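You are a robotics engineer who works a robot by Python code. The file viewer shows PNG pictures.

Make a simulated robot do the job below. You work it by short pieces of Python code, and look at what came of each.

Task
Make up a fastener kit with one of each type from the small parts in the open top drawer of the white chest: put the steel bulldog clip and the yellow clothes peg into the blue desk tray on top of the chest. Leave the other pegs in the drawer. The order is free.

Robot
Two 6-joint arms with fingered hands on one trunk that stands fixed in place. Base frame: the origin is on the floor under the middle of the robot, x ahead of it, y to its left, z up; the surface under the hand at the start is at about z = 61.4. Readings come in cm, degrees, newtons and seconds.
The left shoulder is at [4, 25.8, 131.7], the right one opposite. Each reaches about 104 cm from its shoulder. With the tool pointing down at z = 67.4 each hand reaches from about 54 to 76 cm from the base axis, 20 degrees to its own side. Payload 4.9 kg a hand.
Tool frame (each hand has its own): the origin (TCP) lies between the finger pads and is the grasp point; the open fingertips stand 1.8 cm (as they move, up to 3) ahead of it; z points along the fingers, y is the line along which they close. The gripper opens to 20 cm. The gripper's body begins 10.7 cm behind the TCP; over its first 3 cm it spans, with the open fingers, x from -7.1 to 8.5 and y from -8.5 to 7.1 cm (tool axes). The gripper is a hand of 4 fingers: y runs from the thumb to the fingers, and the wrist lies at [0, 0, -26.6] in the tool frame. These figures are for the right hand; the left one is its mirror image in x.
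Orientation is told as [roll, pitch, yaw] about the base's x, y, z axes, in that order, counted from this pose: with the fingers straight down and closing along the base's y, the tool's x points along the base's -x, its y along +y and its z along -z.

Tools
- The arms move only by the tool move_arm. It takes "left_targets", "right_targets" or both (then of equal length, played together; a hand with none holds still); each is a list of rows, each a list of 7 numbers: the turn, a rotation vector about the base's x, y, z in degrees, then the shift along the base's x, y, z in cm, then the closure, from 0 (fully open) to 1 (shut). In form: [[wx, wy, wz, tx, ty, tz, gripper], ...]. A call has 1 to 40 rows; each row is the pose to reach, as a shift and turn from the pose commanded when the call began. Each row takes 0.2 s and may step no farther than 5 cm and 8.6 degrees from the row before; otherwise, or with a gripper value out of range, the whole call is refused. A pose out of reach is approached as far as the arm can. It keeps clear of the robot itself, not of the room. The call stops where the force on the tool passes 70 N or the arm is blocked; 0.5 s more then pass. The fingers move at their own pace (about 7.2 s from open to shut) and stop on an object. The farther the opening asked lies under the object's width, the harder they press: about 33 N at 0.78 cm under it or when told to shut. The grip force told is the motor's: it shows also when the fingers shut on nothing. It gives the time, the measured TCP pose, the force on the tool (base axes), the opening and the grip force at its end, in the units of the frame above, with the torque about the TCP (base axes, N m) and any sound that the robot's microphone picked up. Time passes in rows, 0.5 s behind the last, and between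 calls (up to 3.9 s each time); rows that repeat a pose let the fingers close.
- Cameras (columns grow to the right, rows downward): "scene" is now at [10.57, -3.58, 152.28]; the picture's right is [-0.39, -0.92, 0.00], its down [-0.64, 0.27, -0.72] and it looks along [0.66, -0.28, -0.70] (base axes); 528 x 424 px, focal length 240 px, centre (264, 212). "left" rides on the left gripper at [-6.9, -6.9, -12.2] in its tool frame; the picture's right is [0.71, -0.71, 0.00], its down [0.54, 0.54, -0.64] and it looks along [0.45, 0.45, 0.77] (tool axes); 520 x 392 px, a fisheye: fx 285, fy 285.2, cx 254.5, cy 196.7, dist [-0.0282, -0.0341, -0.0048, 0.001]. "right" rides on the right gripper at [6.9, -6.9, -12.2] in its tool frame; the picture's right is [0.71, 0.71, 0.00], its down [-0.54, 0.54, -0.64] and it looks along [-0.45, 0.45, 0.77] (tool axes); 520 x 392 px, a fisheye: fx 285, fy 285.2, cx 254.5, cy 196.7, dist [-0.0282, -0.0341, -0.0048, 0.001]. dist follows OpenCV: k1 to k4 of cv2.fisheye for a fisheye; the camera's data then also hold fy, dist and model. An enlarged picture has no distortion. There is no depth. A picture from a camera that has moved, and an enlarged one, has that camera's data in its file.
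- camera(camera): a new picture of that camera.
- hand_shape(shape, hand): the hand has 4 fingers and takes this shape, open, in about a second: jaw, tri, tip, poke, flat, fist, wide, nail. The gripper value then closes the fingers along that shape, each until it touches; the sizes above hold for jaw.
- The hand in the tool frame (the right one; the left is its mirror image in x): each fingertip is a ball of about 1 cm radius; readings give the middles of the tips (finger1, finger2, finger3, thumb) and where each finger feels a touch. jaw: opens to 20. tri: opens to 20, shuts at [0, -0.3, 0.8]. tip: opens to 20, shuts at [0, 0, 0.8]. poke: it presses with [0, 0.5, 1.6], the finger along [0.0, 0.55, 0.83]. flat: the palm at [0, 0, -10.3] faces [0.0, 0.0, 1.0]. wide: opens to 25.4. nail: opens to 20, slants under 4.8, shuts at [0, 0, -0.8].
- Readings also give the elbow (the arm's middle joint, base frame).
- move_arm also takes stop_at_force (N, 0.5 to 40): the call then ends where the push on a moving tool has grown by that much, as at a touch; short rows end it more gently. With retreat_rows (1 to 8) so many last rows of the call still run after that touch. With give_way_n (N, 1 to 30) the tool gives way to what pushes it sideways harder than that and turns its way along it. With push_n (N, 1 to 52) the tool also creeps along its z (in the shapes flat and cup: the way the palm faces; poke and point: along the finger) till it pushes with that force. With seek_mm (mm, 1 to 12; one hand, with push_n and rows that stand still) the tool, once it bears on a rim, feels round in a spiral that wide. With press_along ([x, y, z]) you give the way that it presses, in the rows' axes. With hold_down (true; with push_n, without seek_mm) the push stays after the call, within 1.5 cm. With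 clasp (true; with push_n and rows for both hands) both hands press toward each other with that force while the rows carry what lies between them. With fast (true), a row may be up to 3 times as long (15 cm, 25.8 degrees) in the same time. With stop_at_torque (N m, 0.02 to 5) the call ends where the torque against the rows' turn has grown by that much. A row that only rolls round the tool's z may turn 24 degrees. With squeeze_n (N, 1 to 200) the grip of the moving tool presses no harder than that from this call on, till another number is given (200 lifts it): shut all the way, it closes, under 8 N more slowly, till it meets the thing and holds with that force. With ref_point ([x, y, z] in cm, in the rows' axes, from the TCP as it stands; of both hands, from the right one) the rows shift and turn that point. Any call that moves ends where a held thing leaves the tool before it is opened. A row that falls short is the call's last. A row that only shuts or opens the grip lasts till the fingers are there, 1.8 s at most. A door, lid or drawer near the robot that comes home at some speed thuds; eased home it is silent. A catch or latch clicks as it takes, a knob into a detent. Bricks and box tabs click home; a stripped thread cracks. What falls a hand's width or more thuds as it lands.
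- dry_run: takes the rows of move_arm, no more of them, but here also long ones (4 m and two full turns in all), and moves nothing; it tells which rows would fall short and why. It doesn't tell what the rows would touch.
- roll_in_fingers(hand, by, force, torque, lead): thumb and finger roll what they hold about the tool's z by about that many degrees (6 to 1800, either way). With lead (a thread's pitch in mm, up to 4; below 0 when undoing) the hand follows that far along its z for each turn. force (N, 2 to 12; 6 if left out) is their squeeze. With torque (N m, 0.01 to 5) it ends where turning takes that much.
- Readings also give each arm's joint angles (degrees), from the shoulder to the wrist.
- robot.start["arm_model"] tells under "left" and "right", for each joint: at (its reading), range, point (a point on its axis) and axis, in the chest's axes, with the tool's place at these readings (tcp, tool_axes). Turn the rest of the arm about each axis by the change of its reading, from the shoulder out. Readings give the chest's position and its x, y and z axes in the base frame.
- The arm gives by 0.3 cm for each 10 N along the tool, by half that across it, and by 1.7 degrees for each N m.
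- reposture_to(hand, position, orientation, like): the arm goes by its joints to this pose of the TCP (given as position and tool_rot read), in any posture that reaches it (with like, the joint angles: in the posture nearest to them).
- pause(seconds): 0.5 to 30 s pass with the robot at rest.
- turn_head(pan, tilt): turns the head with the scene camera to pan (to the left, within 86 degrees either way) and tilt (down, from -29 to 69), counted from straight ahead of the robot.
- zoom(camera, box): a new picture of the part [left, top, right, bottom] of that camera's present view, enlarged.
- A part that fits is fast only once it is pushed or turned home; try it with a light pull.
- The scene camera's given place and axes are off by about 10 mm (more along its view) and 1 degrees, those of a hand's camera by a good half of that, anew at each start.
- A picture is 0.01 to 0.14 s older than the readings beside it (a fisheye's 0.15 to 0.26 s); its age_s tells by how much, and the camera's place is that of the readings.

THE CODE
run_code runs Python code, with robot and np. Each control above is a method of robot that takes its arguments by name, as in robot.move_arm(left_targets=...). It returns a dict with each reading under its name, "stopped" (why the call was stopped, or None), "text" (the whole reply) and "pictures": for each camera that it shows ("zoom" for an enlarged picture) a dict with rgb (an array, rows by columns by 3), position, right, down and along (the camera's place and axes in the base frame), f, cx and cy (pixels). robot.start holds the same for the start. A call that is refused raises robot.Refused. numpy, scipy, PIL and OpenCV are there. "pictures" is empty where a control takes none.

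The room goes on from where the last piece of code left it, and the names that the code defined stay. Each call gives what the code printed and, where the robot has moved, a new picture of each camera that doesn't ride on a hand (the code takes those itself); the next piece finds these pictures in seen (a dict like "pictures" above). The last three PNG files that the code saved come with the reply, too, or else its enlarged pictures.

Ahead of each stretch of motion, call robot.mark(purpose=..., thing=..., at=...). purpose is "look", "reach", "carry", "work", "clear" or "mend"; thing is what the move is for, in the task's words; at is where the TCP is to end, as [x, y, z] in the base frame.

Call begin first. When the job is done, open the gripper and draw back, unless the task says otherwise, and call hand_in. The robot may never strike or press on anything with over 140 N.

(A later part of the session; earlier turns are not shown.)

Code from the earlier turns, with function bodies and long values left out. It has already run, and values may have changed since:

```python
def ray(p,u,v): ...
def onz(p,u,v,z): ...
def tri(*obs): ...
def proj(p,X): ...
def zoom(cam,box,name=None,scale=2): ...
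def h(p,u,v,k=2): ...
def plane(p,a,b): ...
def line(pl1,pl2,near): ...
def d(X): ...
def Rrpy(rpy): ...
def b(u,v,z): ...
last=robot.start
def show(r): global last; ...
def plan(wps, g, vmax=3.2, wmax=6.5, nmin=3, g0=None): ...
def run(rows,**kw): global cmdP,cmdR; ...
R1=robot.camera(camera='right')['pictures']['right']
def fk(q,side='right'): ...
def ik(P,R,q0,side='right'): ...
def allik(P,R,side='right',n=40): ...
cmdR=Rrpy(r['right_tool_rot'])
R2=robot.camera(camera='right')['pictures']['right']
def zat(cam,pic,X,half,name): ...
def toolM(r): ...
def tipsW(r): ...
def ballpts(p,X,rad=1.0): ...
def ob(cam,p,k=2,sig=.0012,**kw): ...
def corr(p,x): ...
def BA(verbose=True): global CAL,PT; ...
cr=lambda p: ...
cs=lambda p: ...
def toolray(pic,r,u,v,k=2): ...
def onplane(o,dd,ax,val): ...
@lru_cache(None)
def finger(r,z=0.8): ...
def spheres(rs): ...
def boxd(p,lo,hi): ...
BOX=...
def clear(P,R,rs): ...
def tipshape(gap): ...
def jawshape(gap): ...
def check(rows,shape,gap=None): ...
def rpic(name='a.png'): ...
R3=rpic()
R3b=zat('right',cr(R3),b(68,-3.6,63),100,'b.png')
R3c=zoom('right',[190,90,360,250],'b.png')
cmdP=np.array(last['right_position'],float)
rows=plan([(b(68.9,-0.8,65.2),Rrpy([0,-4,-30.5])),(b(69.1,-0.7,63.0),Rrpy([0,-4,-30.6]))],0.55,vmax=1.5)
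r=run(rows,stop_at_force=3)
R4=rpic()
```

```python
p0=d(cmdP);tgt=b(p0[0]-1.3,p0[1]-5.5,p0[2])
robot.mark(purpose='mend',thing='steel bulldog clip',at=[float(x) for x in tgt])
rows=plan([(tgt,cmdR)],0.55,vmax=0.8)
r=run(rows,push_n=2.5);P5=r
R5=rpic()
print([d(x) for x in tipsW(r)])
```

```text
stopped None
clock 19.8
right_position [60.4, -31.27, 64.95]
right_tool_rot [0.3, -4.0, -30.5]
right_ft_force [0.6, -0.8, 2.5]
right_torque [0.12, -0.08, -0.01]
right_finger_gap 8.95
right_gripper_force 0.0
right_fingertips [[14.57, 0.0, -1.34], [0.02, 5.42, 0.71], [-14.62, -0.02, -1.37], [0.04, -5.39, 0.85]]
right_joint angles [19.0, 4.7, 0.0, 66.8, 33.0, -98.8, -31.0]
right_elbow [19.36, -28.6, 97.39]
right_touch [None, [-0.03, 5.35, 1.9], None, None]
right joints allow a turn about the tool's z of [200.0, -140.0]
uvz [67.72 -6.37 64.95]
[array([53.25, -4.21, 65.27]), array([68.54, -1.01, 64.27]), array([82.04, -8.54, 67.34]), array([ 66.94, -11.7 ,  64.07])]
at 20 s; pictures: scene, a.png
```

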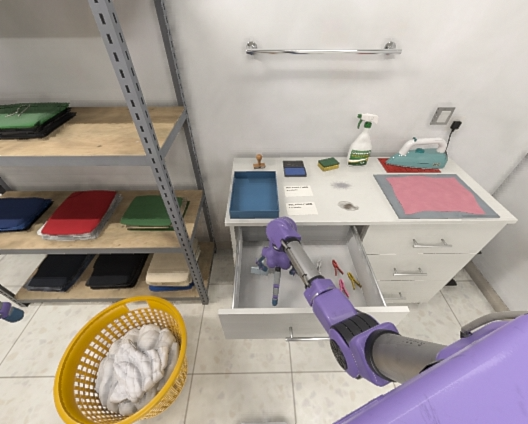

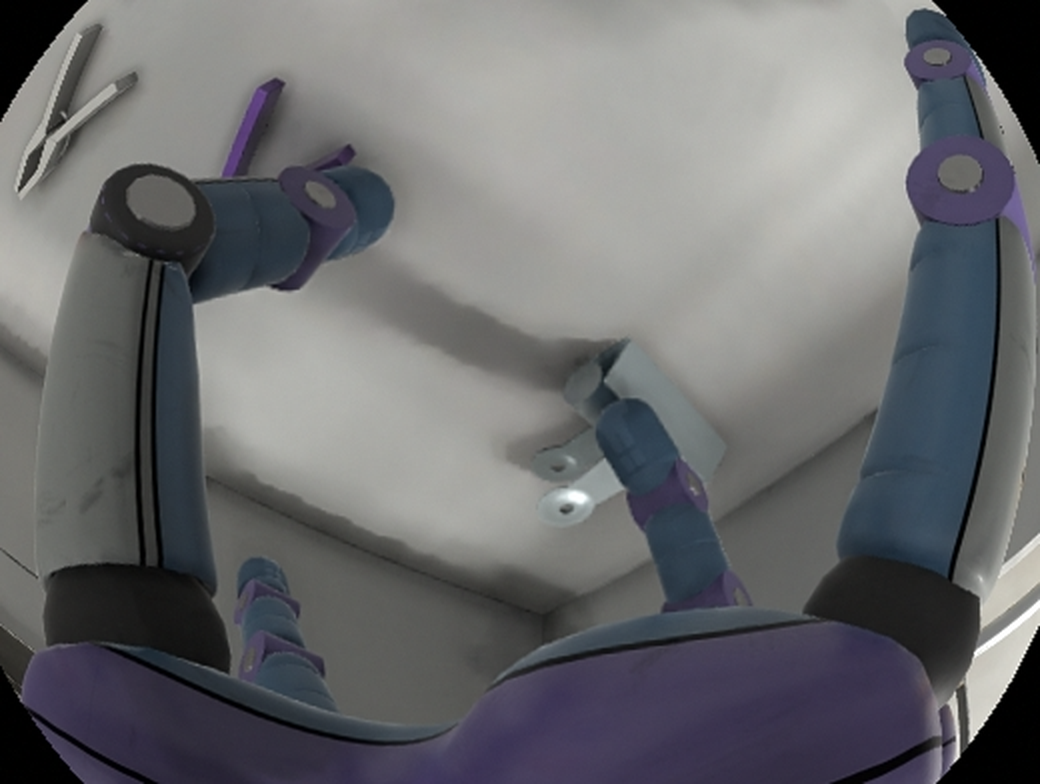

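```python
for n,uv2 in [('hole',(566,508)),('jawR',(630,341)),('jawL',(726,448)),('topR',(606,378))]:
    print(n,d(PT[n]),d(onz(*h(cr(R5),*uv2),PT[n][2])),d(onz(*h(cr(R5),*uv2),PT[n][2]+.3)))
R5b=zoom('right',[250,150,390,280],'b.png')
S5=zoom('scene',[225,235,305,305],'c.png')
```

```text
hole [71.47 -3.85 63.56] [73.74  0.66 63.56] [73.42  0.38 63.86]
jawR [65.35 -7.19 61.17] [67.23 -1.73 61.17] [67.09 -1.92 61.47]
jawL [65.77  0.25 61.26] [68.67  5.6  61.26] [68.49  5.27 61.56]
topR [66.61 -7.26 62.6 ] [68.19 -2.19 62.6 ] [68.01 -2.39 62.9 ]
at 20 s; pictures: b.png, c.png
```

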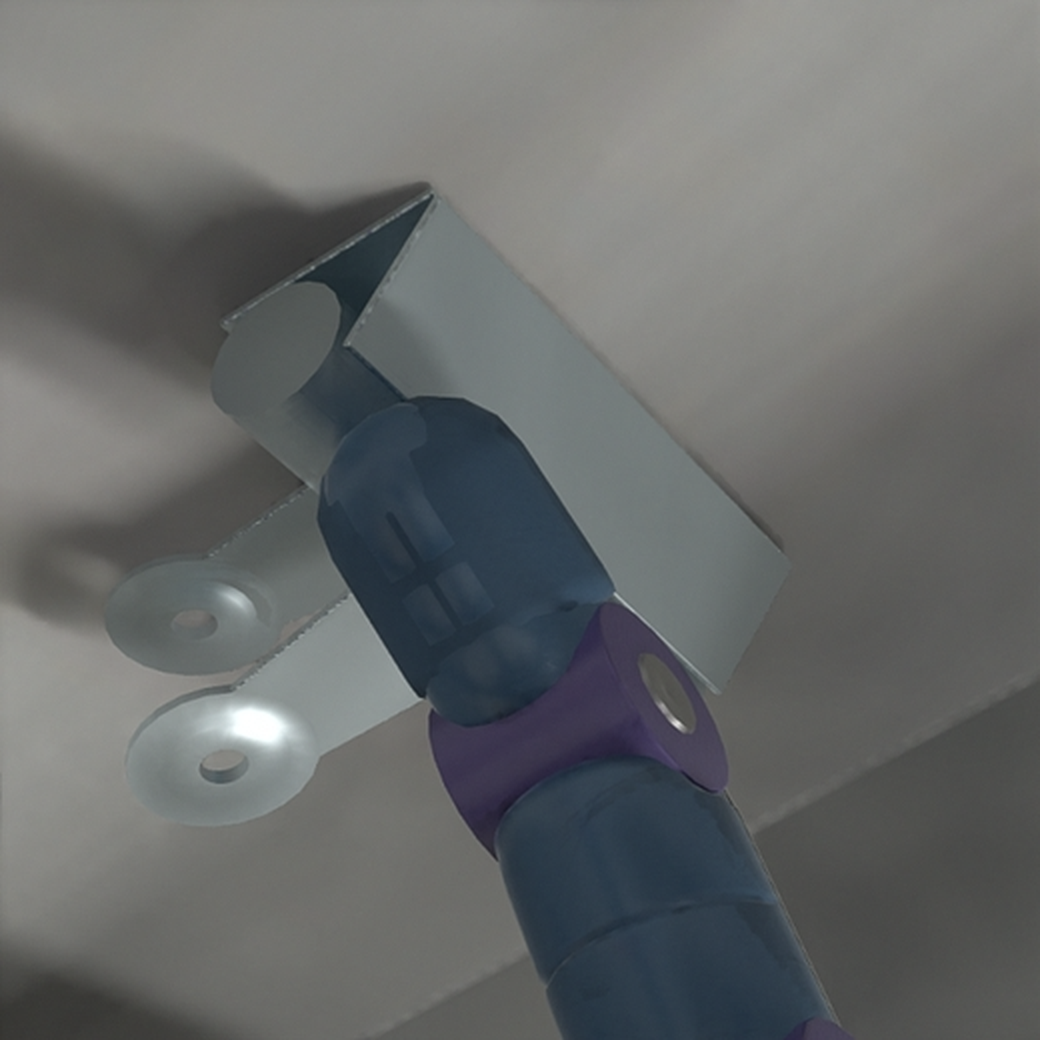

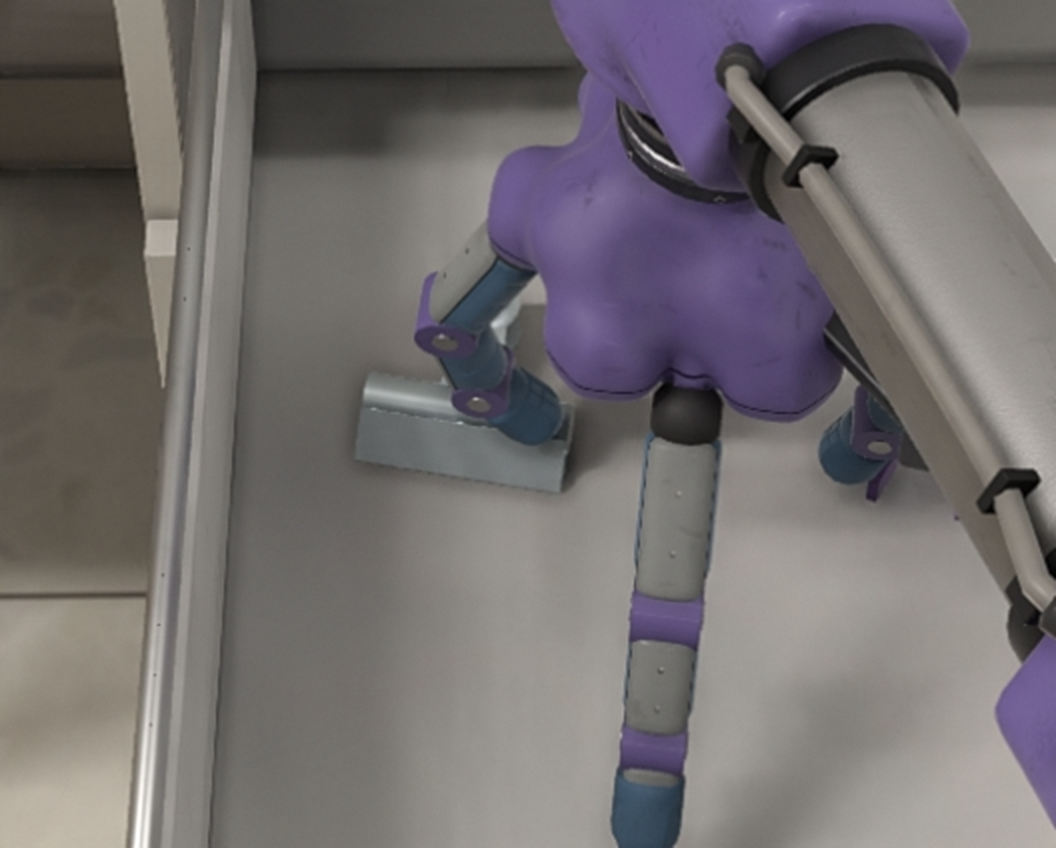

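```python
C={}
for n,a,c in [('jawR',(438,196),(562,492)),('jawL',(791,565),(354,459)),('topR',(347,345),(568,439)),('topL',(719,693),(362,405))]:
    X,e=tri(h(cr(R5b),*a),h(cs(S5),*c));C[n]=d(X);print(n,C[n],e)
for z in (62.0,62.3): print('barrel end',d(onz(*h(cr(R5b),276,351),z)))
print('low plate',d(onz(*h(cr(R5b),224,325),61.3)),'low hole',d(onz(*h(cr(R5b),193,623),61.4)))
print('wall',d(onz(*h(cs(S5),255,75),61.2)),d(onz(*h(cs(S5),211,840),61.2)))
M=toolM(P5)
for nm,uv,val in [('f2 PIP',(444,343),1.25),('f2 DIP',(478,405),1.2),('f2 tip',(531,413),0),('th DIP',(881,447),1.2),('th tip',(850,454),0)]:
    o,dd=ray(*h(cs(S5),*uv));print(nm,onplane(M.T@(o-np.array(P5['right_position'])),M.T@dd,0,val))
for r_ in (11,9,8,7,6.3,5.4,4.75,3,2,1): print(r_,finger(r_)[1],finger(r_)[2])
```

```text
jawR [67.04 -1.77 61.11] [0.12, 0.12]
jawL [68.46  5.64 61.18] [0.16, 0.16]
topR [68.33 -2.02 62.5 ] [0.12, 0.12]
topL [69.74  5.33 62.58] [0.11, 0.11]
barrel end [69.3  -2.18 62.  ]
barrel end [69.11 -2.37 62.3 ]
low plate [69.82 -2.44 61.3 ] low hole [73.94  0.47 61.4 ]
wall [85.88 10.09 61.2 ] [54.27  9.87 61.2 ]
f2 PIP [ 1.25  8.52 -4.83]
f2 DIP [ 1.2   7.42 -0.78]
f2 tip [0.   5.73 1.56]
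th DIP [ 1.2  -6.44 -1.27]
th tip [ 0.   -5.56  1.7 ]
11 [ 8.2  -5.34] [ 9.88 -1.71]
9 [ 9.11 -5.91] [ 9.41 -1.92]
8 [ 8.99 -5.82] [ 8.83 -1.82]
7 [ 8.74 -5.65] [ 8.16 -1.69]
6.3 [ 8.5  -5.51] [ 7.65 -1.6 ]
5.4 [ 8.12 -5.3 ] [ 6.94 -1.48]
4.75 [ 7.78 -5.15] [ 6.41 -1.39]
3 [ 6.65 -4.81] [ 4.84 -1.24]
2 [ 5.83 -4.71] [ 3.86 -1.23]
1 [ 4.82 -4.74] [ 2.78 -1.3 ]
at 20 s; pictures: none, as the robot has not moved
```

```python
BOX['lwall']=([44,9.9,60],[87,11.5,73.5])
Rg=Rrpy([2,-4,-32.9])
robot.mark(purpose='reach',thing='steel bulldog clip',at=[float(x) for x in b(69.45,-0.15,63.3)])
rows=plan([(b(67.9,-5.6,66.0),Rrpy([0.5,-4,-31])),(b(69.3,-0.9,66.1),Rg),(b(69.45,-0.15,65.5),Rg)],0.4,vmax=1.5)
t=robot.dry_run(right_targets=rows)['text'];print(t)
assert 'short' not in t
r=run(rows);P6=r
R6=rpic()
print([d(x) for x in tipsW(r)])
for n in C: print(n,2*proj(cr(R6),b(*C[n]))+.5)
S6=zoom('scene',[220,235,300,305],'c.png')
```

```text
every row is in reach
right fingertips at the last pose, as now bent (base frame): [[51.9, -18.2, 65.8], [67.2, -21.6, 64.9], [76.4, -34.1, 67.9], [61.4, -30.7, 64.5]]
stopped None
clock 21.9
right_position [64.42, -26.25, 65.5]
right_tool_rot [1.7, -4.2, -32.7]
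right_ft_force [0.1, -0.7, 0.2]
right_torque [0.02, -0.04, -0.02]
right_finger_gap 12.03
right_gripper_force 0.1
right_fingertips [[14.57, 0.0, -1.34], [0.03, 7.01, 0.86], [-14.62, -0.02, -1.37], [0.01, -6.96, 0.83]]
right_joint angles [25.5, 0.0, 0.0, 58.5, 27.9, -95.3, -28.5]
right_elbow [22.99, -25.84, 99.41]
right_touch [None, [0.15, 10.09, -5.49], None, None]
right joints allow a turn about the tool's z of [200.0, -140.0]
uvz [69.56 -0.21 65.5 ]
[array([55.18,  2.47, 65.77]), array([70.89,  6.7 , 64.85]), array([83.78, -2.95, 67.94]), array([68.34, -7.03, 64.47])]
jawR [522.43 188.24]
jawL [668.1  330.36]
topR [490.37 235.17]
topL [644.47 373.78]
at 22 s; pictures: scene, a.png, c.png
```

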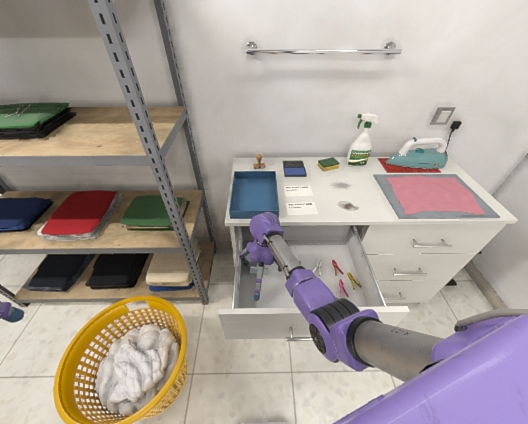

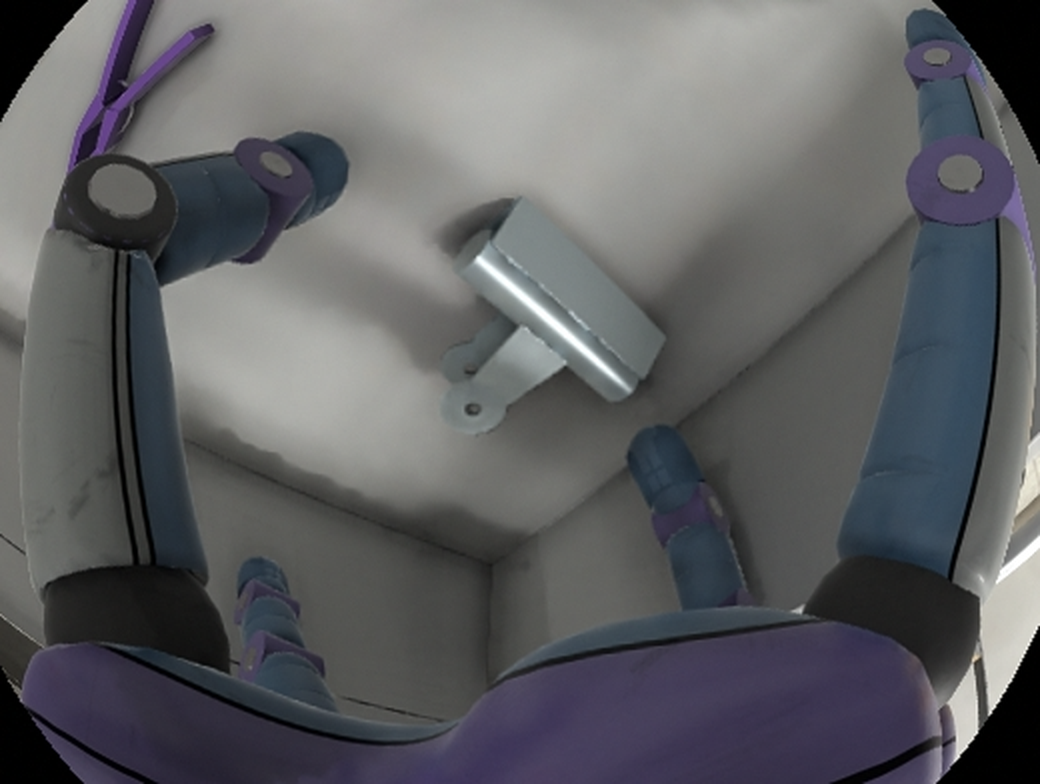

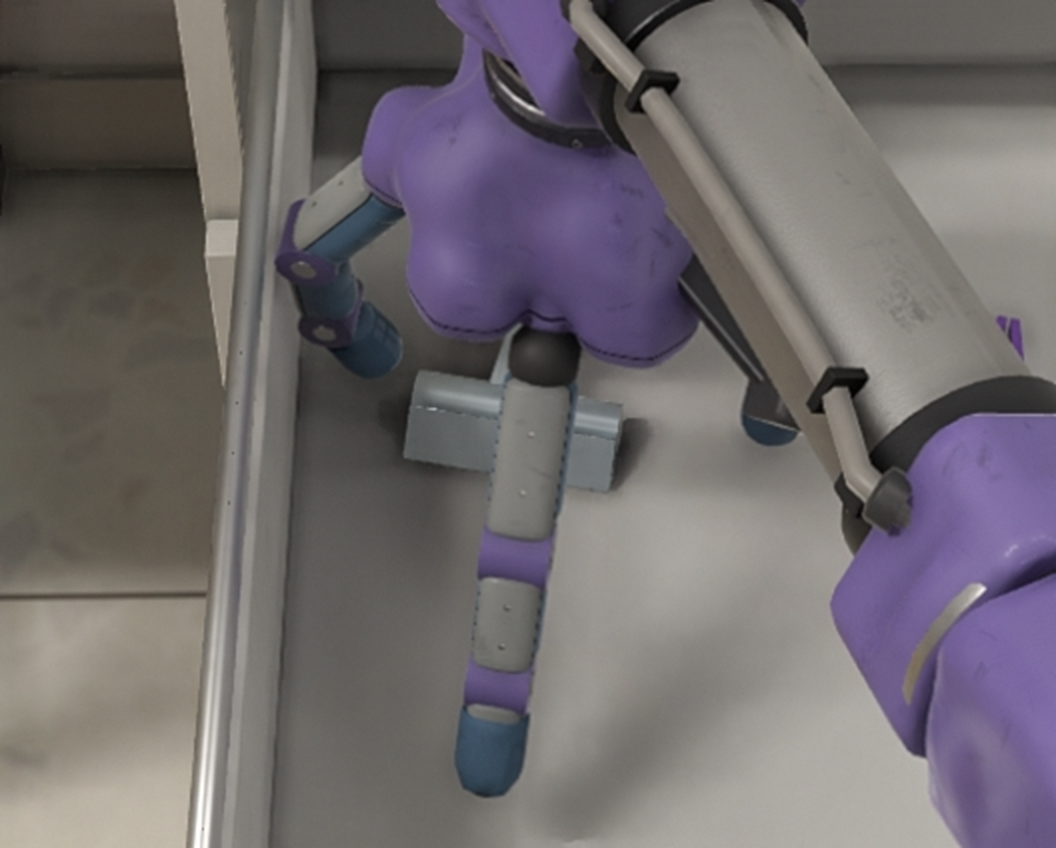

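```python
for n,a,c in [('jawR',(521,196),(610,491)),('jawL',(666,339),(402,458)),('topR',(489,242),(617,438)),('topL',(641,379),(410,406))]:
    X,e=tri(h(cr(R6),*a),h(cs(S6),*c));print(n,d(X),e,d(onz(*h(cr(R6),*a),PT[n][2]+.2)))
print('touch',d(np.array(r['right_position'])+toolM(r)@np.array([0.15,10.09,-5.49])))
cmdP=np.array(last['right_position'],float)
rows=plan([(b(69.55,-0.4,64.7),Rg),(b(69.55,-0.4,63.25),Rg)],0.4,vmax=1.0)
r=run(rows,stop_at_force=3);P7=r
R7=rpic()
print([d(x) for x in tipsW(r)])
```

```text
jawR [67.75 -1.36 59.83] [0.02, 0.02] [67.19 -1.72 61.37]
jawL [68.87  6.15 60.63] [0.17, 0.17] [68.66  5.65 61.46]
topR [69.15 -1.62 61.15] [0.06, 0.06] [68.39 -2.   62.8 ]
topL [70.22  5.83 61.9 ] [0.16, 0.16] [69.89  5.26 62.77]
touch [70.84  9.65 71.26]
stopped stopped in row 6 (right hand): the force on the tool changed by as much as was asked; the commanded pose now lies on the row's line, as far along as the tool got
clock 23.8
right_position [64.19, -26.46, 63.49]
right_tool_rot [1.5, -4.2, -32.7]
right_ft_force [0.1, 0.6, 1.1]
right_torque [-0.05, 0.06, -0.02]
right_finger_gap 12.02
right_gripper_force 0.0
right_fingertips [[14.57, 0.0, -1.34], [0.03, 7.01, 0.86], [-14.62, -0.02, -1.37], [0.01, -6.96, 0.83]]
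right_joint angles [26.2, 0.1, 0.0, 54.5, 26.0, -91.1, -30.1]
right_elbow [23.24, -25.7, 99.93]
right_touch [None, None, None, [0.64, -7.46, 1.77]]
right joints allow a turn about the tool's z of [200.0, -140.0]
stopped in row 6 (right hand) the force on the tool changed by as much as was asked; the commanded pose now lies on the row's line, as far along as the tool got
uvz [69.43 -0.49 63.49]
[array([55.05,  2.19, 63.76]), array([70.75,  6.42, 62.81]), array([83.65, -3.23, 65.93]), array([68.2 , -7.31, 62.48])]
at 24 s; pictures: scene, a.png
```

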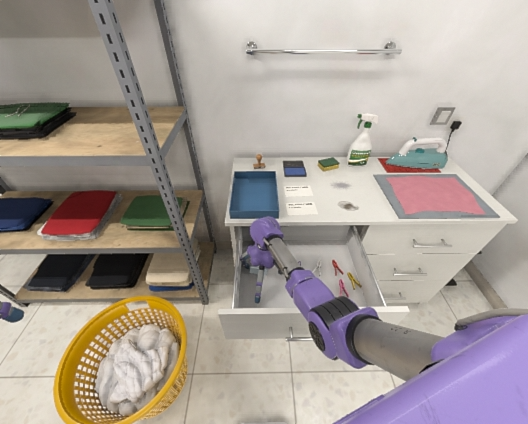

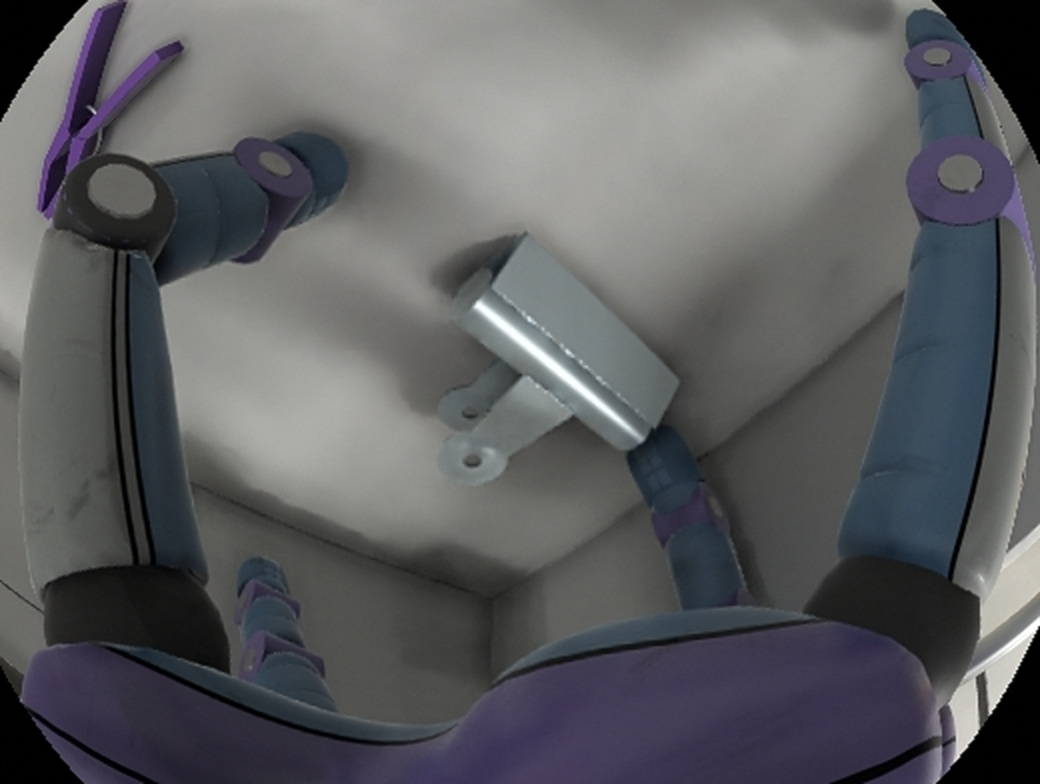

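```python
p0=d(cmdP);tgt=b(p0[0]+0.25,p0[1]+0.75,p0[2]-0.03)
rows=[]
for i in range(1,10):
    s_=max(0,(i-2)/7);rows.append([0,0,0,*map(float,(tgt-cmdP)*s_),0.4+0.22*i/9])
rows+= [rows[-1][:6]+[1.0]]*4
r=run(rows,squeeze_n=12);P8=r
R8=rpic()
print([d(x) for x in tipsW(r)])
```

```text
stopped None
clock 26.8
right_position [64.75, -25.83, 63.54]
right_tool_rot [1.7, -4.0, -32.7]
right_ft_force [0.1, -0.3, 3.0]
right_torque [0.1, 0.17, 0.02]
right_finger_gap 7.51
right_gripper_force 11.6
right_fingertips [[11.88, -0.01, 0.52], [0.0, 4.23, 0.74], [-11.78, 0.0, 0.49], [-0.02, -4.64, 0.72]]
right_joint angles [27.3, -0.4, 0.0, 53.0, 25.6, -90.6, -30.1]
right_elbow [23.73, -25.71, 99.78]
left_mean force [0.13, 0.19, -0.29]
right_mean force [-0.62, -0.41, 2.42]
right_touch [[12.04, 0.03, 1.31], [0.02, 3.5, 0.51], None, [-0.01, -3.87, 0.77]]
right joints allow a turn about the tool's z of [200.0, -140.0]
uvz [69.71  0.31 63.54]
[array([58.1 ,  2.51, 62.19]), array([70.54,  4.47, 62.93]), array([81.29, -1.87, 63.87]), array([68.93, -4.24, 62.69])]
at 27 s; pictures: scene, a.png
```

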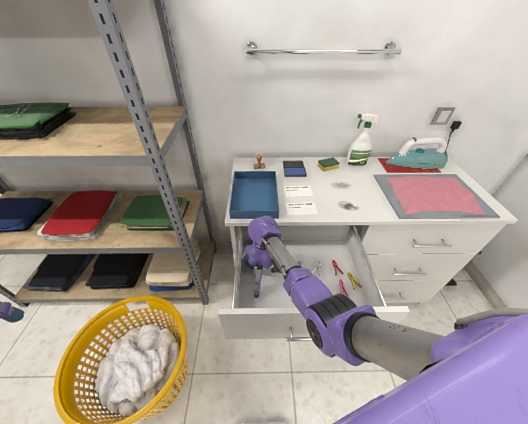

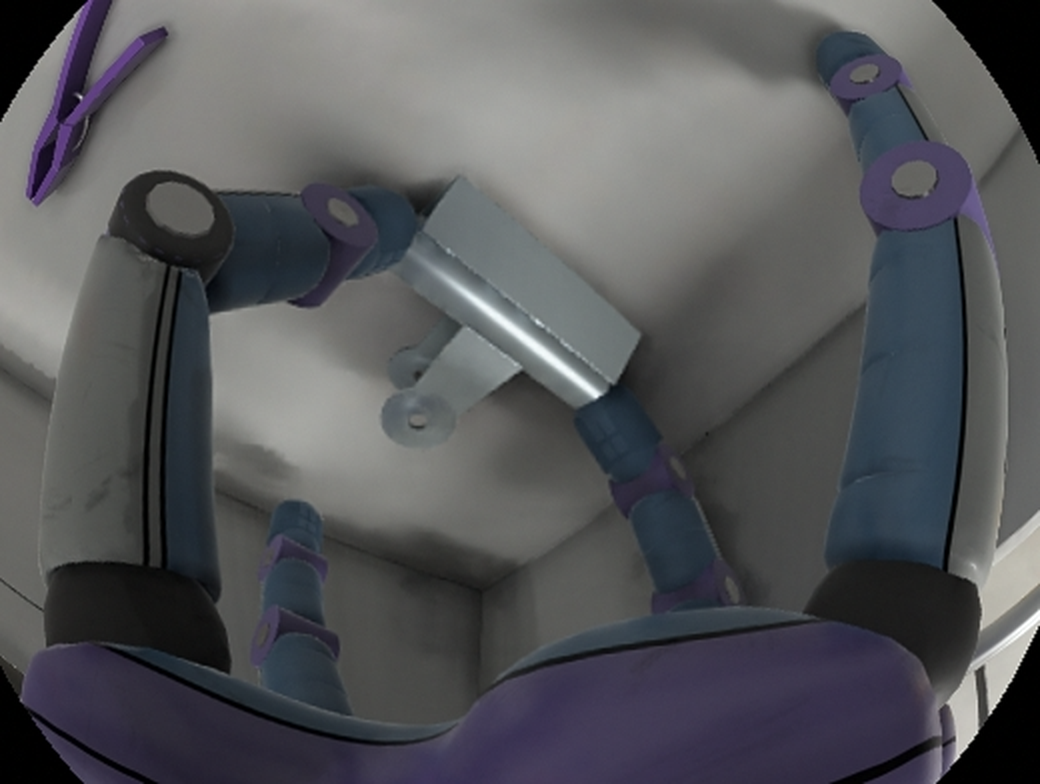

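```python
wps=[(b(69.0,-0.3,66.5),Rrpy([1.7,-4,-32.7])),(b(63.3,-1.3,73.5),Rrpy([1.7,-6,-32.7])),(b(62.6,-0.5,82),Rrpy([1.7,-11,-31])),(b(68,1.5,89.5),Rrpy([1.7,-13,-28])),(b(82.5,4.2,90.3),Rrpy([1.7,-12,-22.5])),(b(85.3,4.5,87),Rrpy([1.7,-11.5,-22]))]
rows=plan(wps,1.0,vmax=2.6)
ok=check(rows,tipshape,7.5)
print(ik(b(85.3,4.5,84),Rrpy([1.7,-11.5,-22]),last['right_joint angles']))
```

```text
[69.6  0.1 64.2] [(0.7, 'f21', 'lwall'), (1.5, 'f3tip', 'back'), (3.9, 'palm', 'top')]
[69.3 -0.2 65.6] [(1.0, 'f21', 'lwall'), (1.8, 'f3tip', 'back'), (3.7, 'palm', 'top')]
[68.5 -0.5 67.5] [(1.3, 'f21', 'lwall'), (2.6, 'f3tip', 'back'), (3.6, 'f30', 'top')]
[66.6 -0.9 69.4] [(2.0, 'f21', 'lwall'), (3.1, 'f31', 'top'), (4.5, 'f3tip', 'back')]
[64.6 -1.3 71.3] [(3.0, 'f32', 'top'), (3.2, 'f21', 'lwall'), (3.3, 'f1tip', 'frontin')]
[63.3 -1.3 73.3] [(2.5, 'f32', 'top'), (2.6, 'f1tip', 'frontin'), (3.2, 'f1tip', 'front')]
[63.  -1.1 75.7] [(1.0, 'f3tip', 'top'), (2.9, 'f1tip', 'front'), (3.8, 'f1tip', 'frontin')]
[62.8 -0.7 78.3] [(1.2, 'f3tip', 'top'), (2.6, 'f1tip', 'front'), (3.3, 'f3tip', 'trayF')]
[62.6 -0.5 80.9] [(2.5, 'f1tip', 'front'), (3.0, 'f3tip', 'top'), (3.5, 'f3tip', 'trayF')]
[62.8 -0.4 83.3] [(3.0, 'f1tip', 'front'), (3.6, 'f3tip', 'trayF'), (4.8, 'f3tip', 'trayR')]
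[63.9  0.  85.8] [(4.2, 'f3tip', 'trayF'), (5.3, 'f1tip', 'front'), (5.6, 'f3tip', 'trayR')]
[65.7  0.7 88.1] [(5.6, 'f3tip', 'trayF'), (7.3, 'f3tip', 'trayR'), (8.1, 'f1tip', 'front')]
[67.6  1.4 89.4] [(6.8, 'f3tip', 'trayF'), (8.8, 'f3tip', 'trayR'), (10.3, 'f1tip', 'front')]
[69.6  2.  89.7] [(7.3, 'f3tip', 'trayF'), (9.5, 'f3tip', 'trayR'), (10.4, 'f2tip', 'top')]
[72.1  2.6 89.9] [(7.9, 'f2tip', 'trayF'), (8.9, 'f2tip', 'top'), (9.2, 'th2', 'trayR')]
[74.9  3.1 90.1] [(5.6, 'f2tip', 'trayF'), (7.1, 'th2', 'trayR'), (7.5, 'f22', 'trayL')]
[77.7  3.5 90.2] [(3.5, 'f2tip', 'trayF'), (5.5, 'th2', 'trayR'), (5.7, 'f22', 'trayL')]
[80.3  3.9 90.3] [(2.2, 'thtip', 'trayF'), (4.7, 'f22', 'trayL'), (4.9, 'th2', 'trayR')]
[82.5  4.2 90.3] [(2.4, 'thtip', 'trayF'), (4.5, 'f22', 'trayL'), (5.1, 'th2', 'trayR')]
[84.   4.4 89.2] [(2.4, 'thtip', 'trayF'), (3.6, 'f22', 'trayL'), (4.3, 'th2', 'trayR')]
[84.9  4.5 87.7] [(2.5, 'f22', 'trayL'), (2.6, 'th2', 'trayF'), (3.4, 'th2', 'trayR')]
[85.3  4.5 87. ] [(2.0, 'f22', 'trayL'), (2.7, 'th2', 'trayF'), (3.1, 'th2', 'trayR')]
every row is in reach
right fingertips at the last pose, as now bent (base frame): [[70.1, -23.3, 84.2], [82.4, -23.8, 86.5], [91.6, -32.1, 88.9], [79.2, -32.0, 86.2]]
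(array([ 52.76,   0.51,   0.  ,  39.42,  27.14, -97.  , -38.92]), np.float64(4.0766065283366354e-10))
at 27 s; pictures: scene
```

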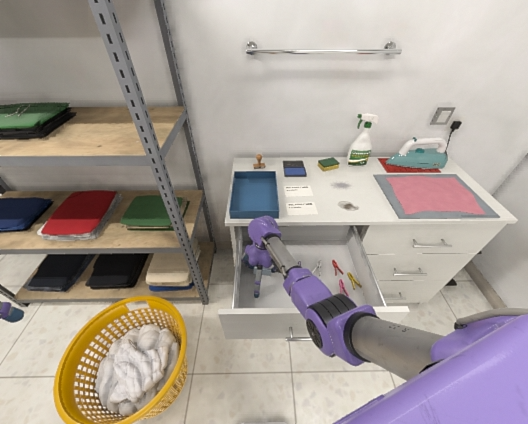

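```python
robot.mark(purpose='carry',thing='steel bulldog clip',at=[float(x) for x in b(85.8,4.4,84.3)])
wps=[(b(69.0,-0.3,66.5),Rrpy([1.7,-4,-32.7])),(b(62.9,-1.3,73.5),Rrpy([1.7,-6,-32.7])),(b(62.3,-0.5,82),Rrpy([1.7,-11,-31])),(b(68,1.5,89.5),Rrpy([1.7,-13,-28])),(b(83.5,4.2,90.8),Rrpy([1.7,-12,-22.5])),(b(85.8,4.4,87.3),Rrpy([1.7,-11.5,-22]))]
rows=plan(wps,1.0,vmax=2.4)
t=robot.dry_run(right_targets=rows)['text'];assert 'short' not in t,t
r=run(rows);P9=r
R9=rpic()
S9=zoom('scene',[215,130,315,235],'b.png')
S9b=zoom('scene',[325,250,395,310],'c.png')
```

```text
stopped None
clock 32.3
right_position [81.21, -27.92, 87.44]
right_tool_rot [1.9, -11.5, -22.3]
right_ft_force [0.3, -0.2, -0.7]
right_torque [-0.01, 0.02, -0.01]
right_finger_gap 7.5
right_gripper_force 12.0
right_fingertips [[11.58, 0.02, 0.68], [0.0, 4.23, 0.74], [-11.64, 0.02, 0.56], [-0.02, -4.64, 0.72]]
right_joint angles [53.8, 0.7, 0.0, 42.5, 29.7, -102.5, -36.4]
right_elbow [36.14, -25.84, 112.45]
right_touch [None, [0.01, 3.55, 0.63], None, [0.06, -3.93, 0.66]]
right joints allow a turn about the tool's z of [200.0, -130.0]
uvz [85.76  4.53 87.44]
at 32 s; pictures: scene, a.png, b.png, c.png
```

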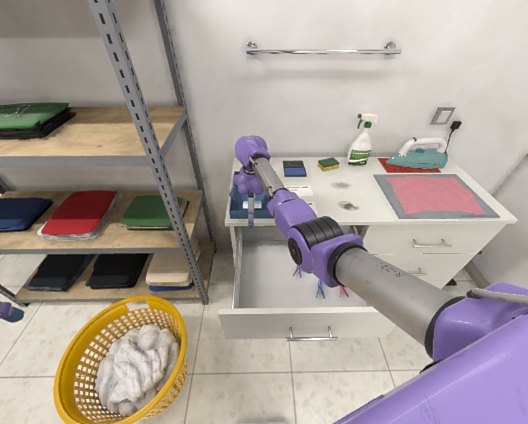

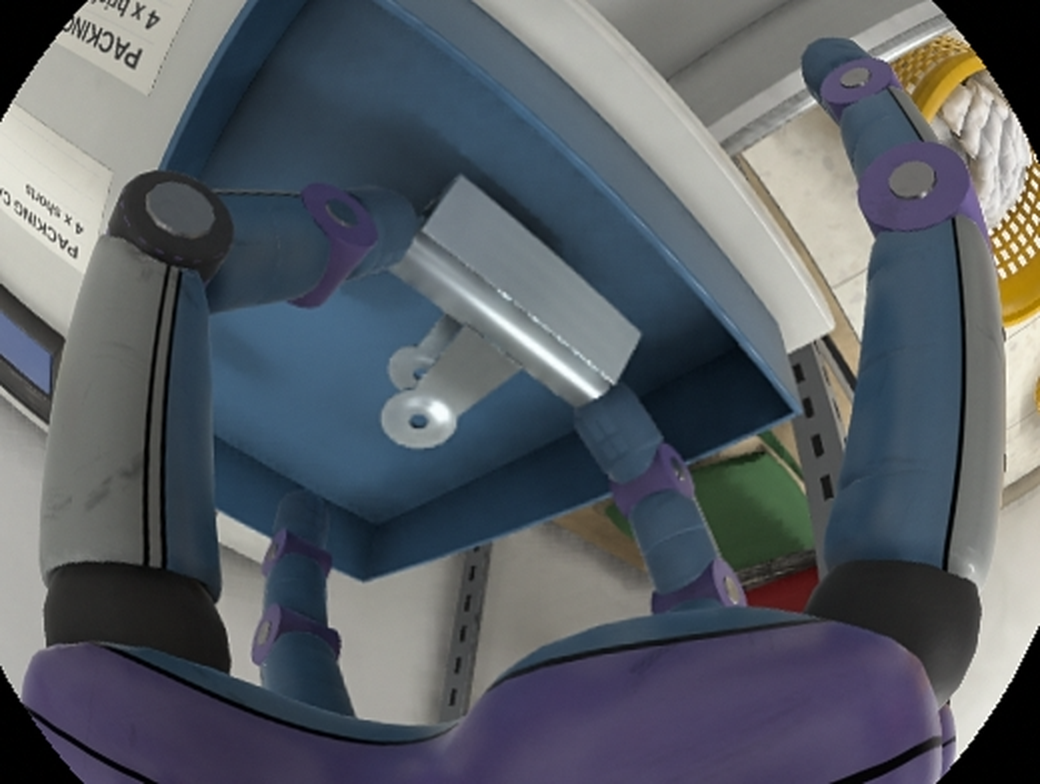

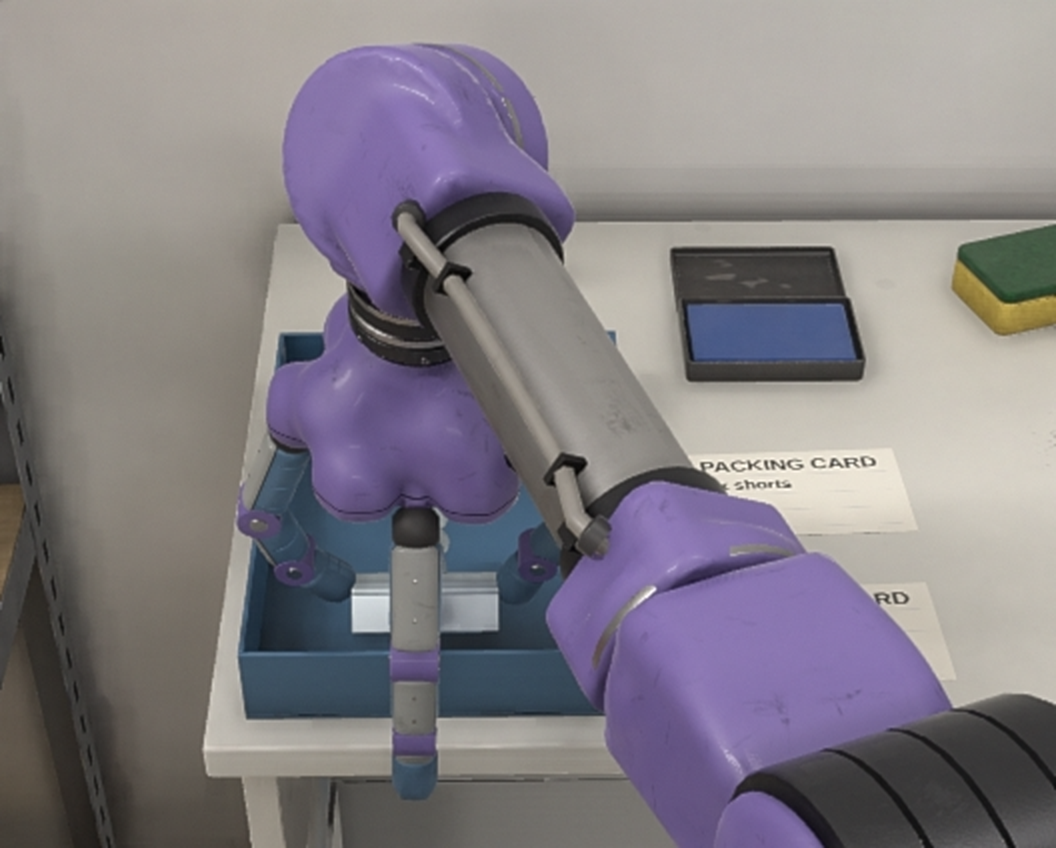

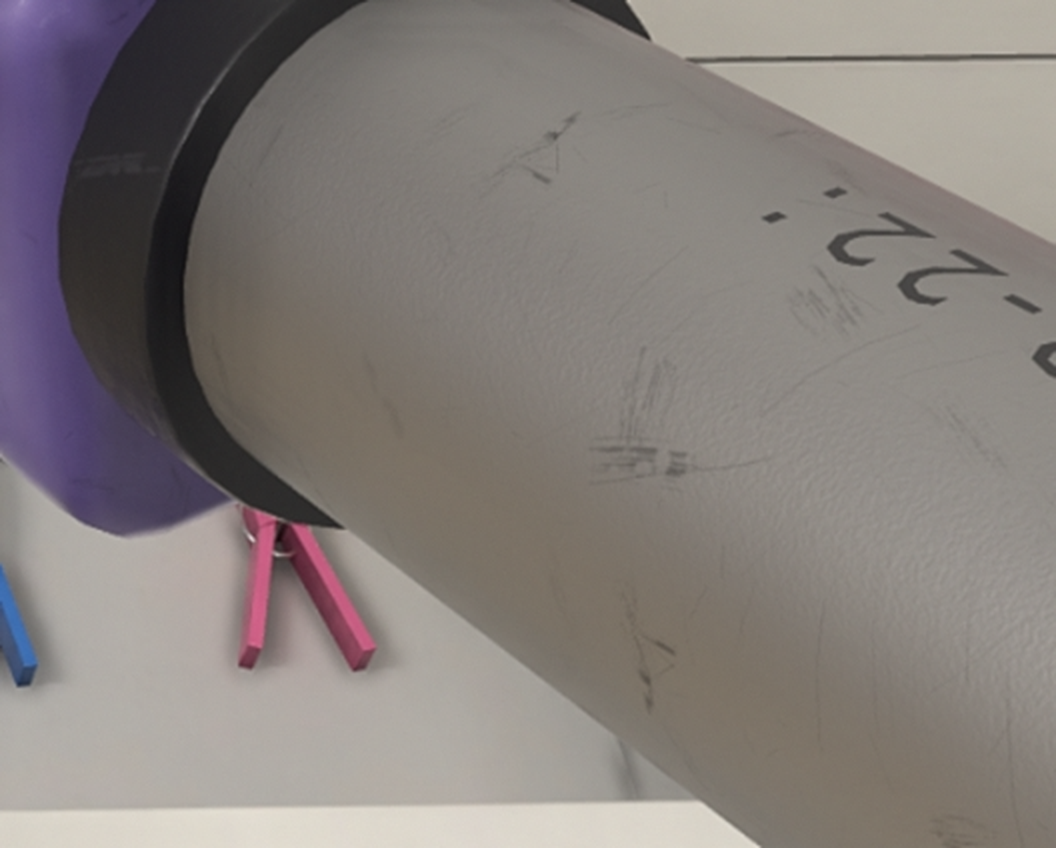

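```python
cmdP=np.array(last['right_position'],float)
rows=plan([(b(85.8,4.4,83.8),cmdR)],1.0,vmax=0.6)
r=run(rows,stop_at_force=2.5);P10=r
R10=rpic()
```

```text
stopped stopped in row 9 (right hand): the force on the tool changed by as much as was asked; the commanded pose now lies on the row's line, as far along as the tool got
clock 34.7
right_position [81.26, -28.12, 84.5]
right_tool_rot [1.7, -11.6, -22.4]
right_ft_force [0.2, -0.4, 1.6]
right_torque [-0.01, 0.06, 0.01]
right_finger_gap 7.56
right_gripper_force 12.1
right_fingertips [[11.58, 0.02, 0.68], [-0.04, 4.16, 0.62], [-11.64, 0.02, 0.56], [0.03, -4.66, 0.67]]
right_joint angles [54.1, 0.8, 0.0, 37.7, 27.0, -96.4, -39.0]
right_elbow [36.05, -26.42, 112.58]
right_touch [None, [-0.09, 3.47, 0.61], None, [-0.01, -3.94, 0.68]]
right joints allow a turn about the tool's z of [210.0, -130.0]
stopped in row 9 (right hand) the force on the tool changed by as much as was asked; the commanded pose now lies on the row's line, as far along as the tool got
uvz [85.88  4.37 84.5 ]
at 35 s; pictures: scene, a.png
```

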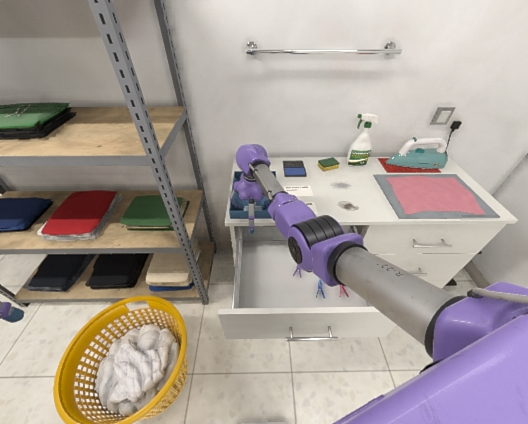

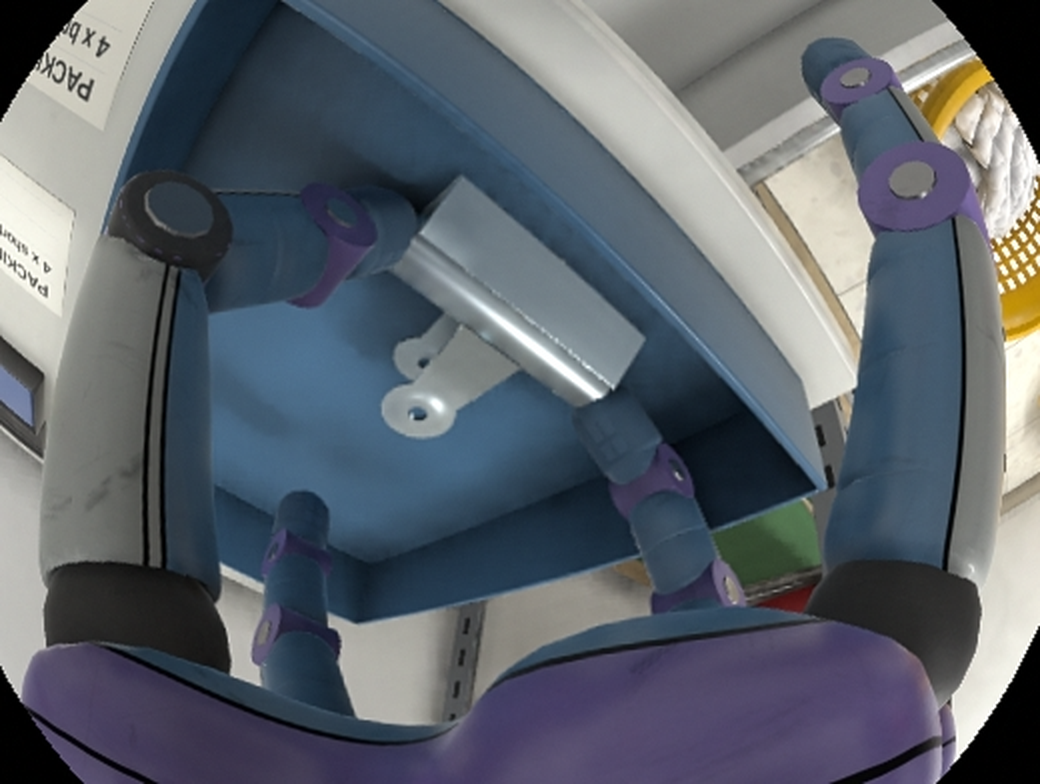

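```python
robot.mark(purpose='clear',thing='steel bulldog clip',at=[float(x) for x in b(66,-24,89)])
rows=[[0,0,0,0,0,0,0.55]]*2+plan([(b(85.5,4.2,88.5),Rrpy([1.7,-12,-22.3])),(b(81,0,92),Rrpy([1,-12,-22])),(b(66,-24,89),Rrpy([-1,-3,-22]))],0.55,vmax=3.0)
t=robot.dry_run(right_targets=rows)['text'];assert 'short' not in t,t
r=run(rows);P11=r
R11=rpic()
S11=zoom('scene',[215,160,300,230],'b.png')
R11a=zat('right',cr(R11),b(64,-36,62),55,'c.png')
```

```text
stopped None
clock 39.6
right_position [52.14, -46.92, 88.93]
right_tool_rot [-0.4, -2.8, -21.8]
right_ft_force [0.2, 0.2, -0.3]
right_torque [-0.03, 0.03, -0.01]
right_finger_gap 9.02
right_gripper_force 0.1
right_fingertips [[14.6, 0.02, -1.3], [-0.08, 5.46, 0.77], [-14.63, -0.03, -1.38], [-0.04, -5.49, 0.68]]
right_joint angles [11.3, 39.2, 0.0, 101.9, 92.4, -138.5, -8.0]
right_elbow [12.9, -49.47, 104.04]
right joints allow a turn about the tool's z of [180.0, -160.0]
uvz [ 65.92 -23.97  88.93]
at 40 s; pictures: scene, a.png, b.png, c.png
```

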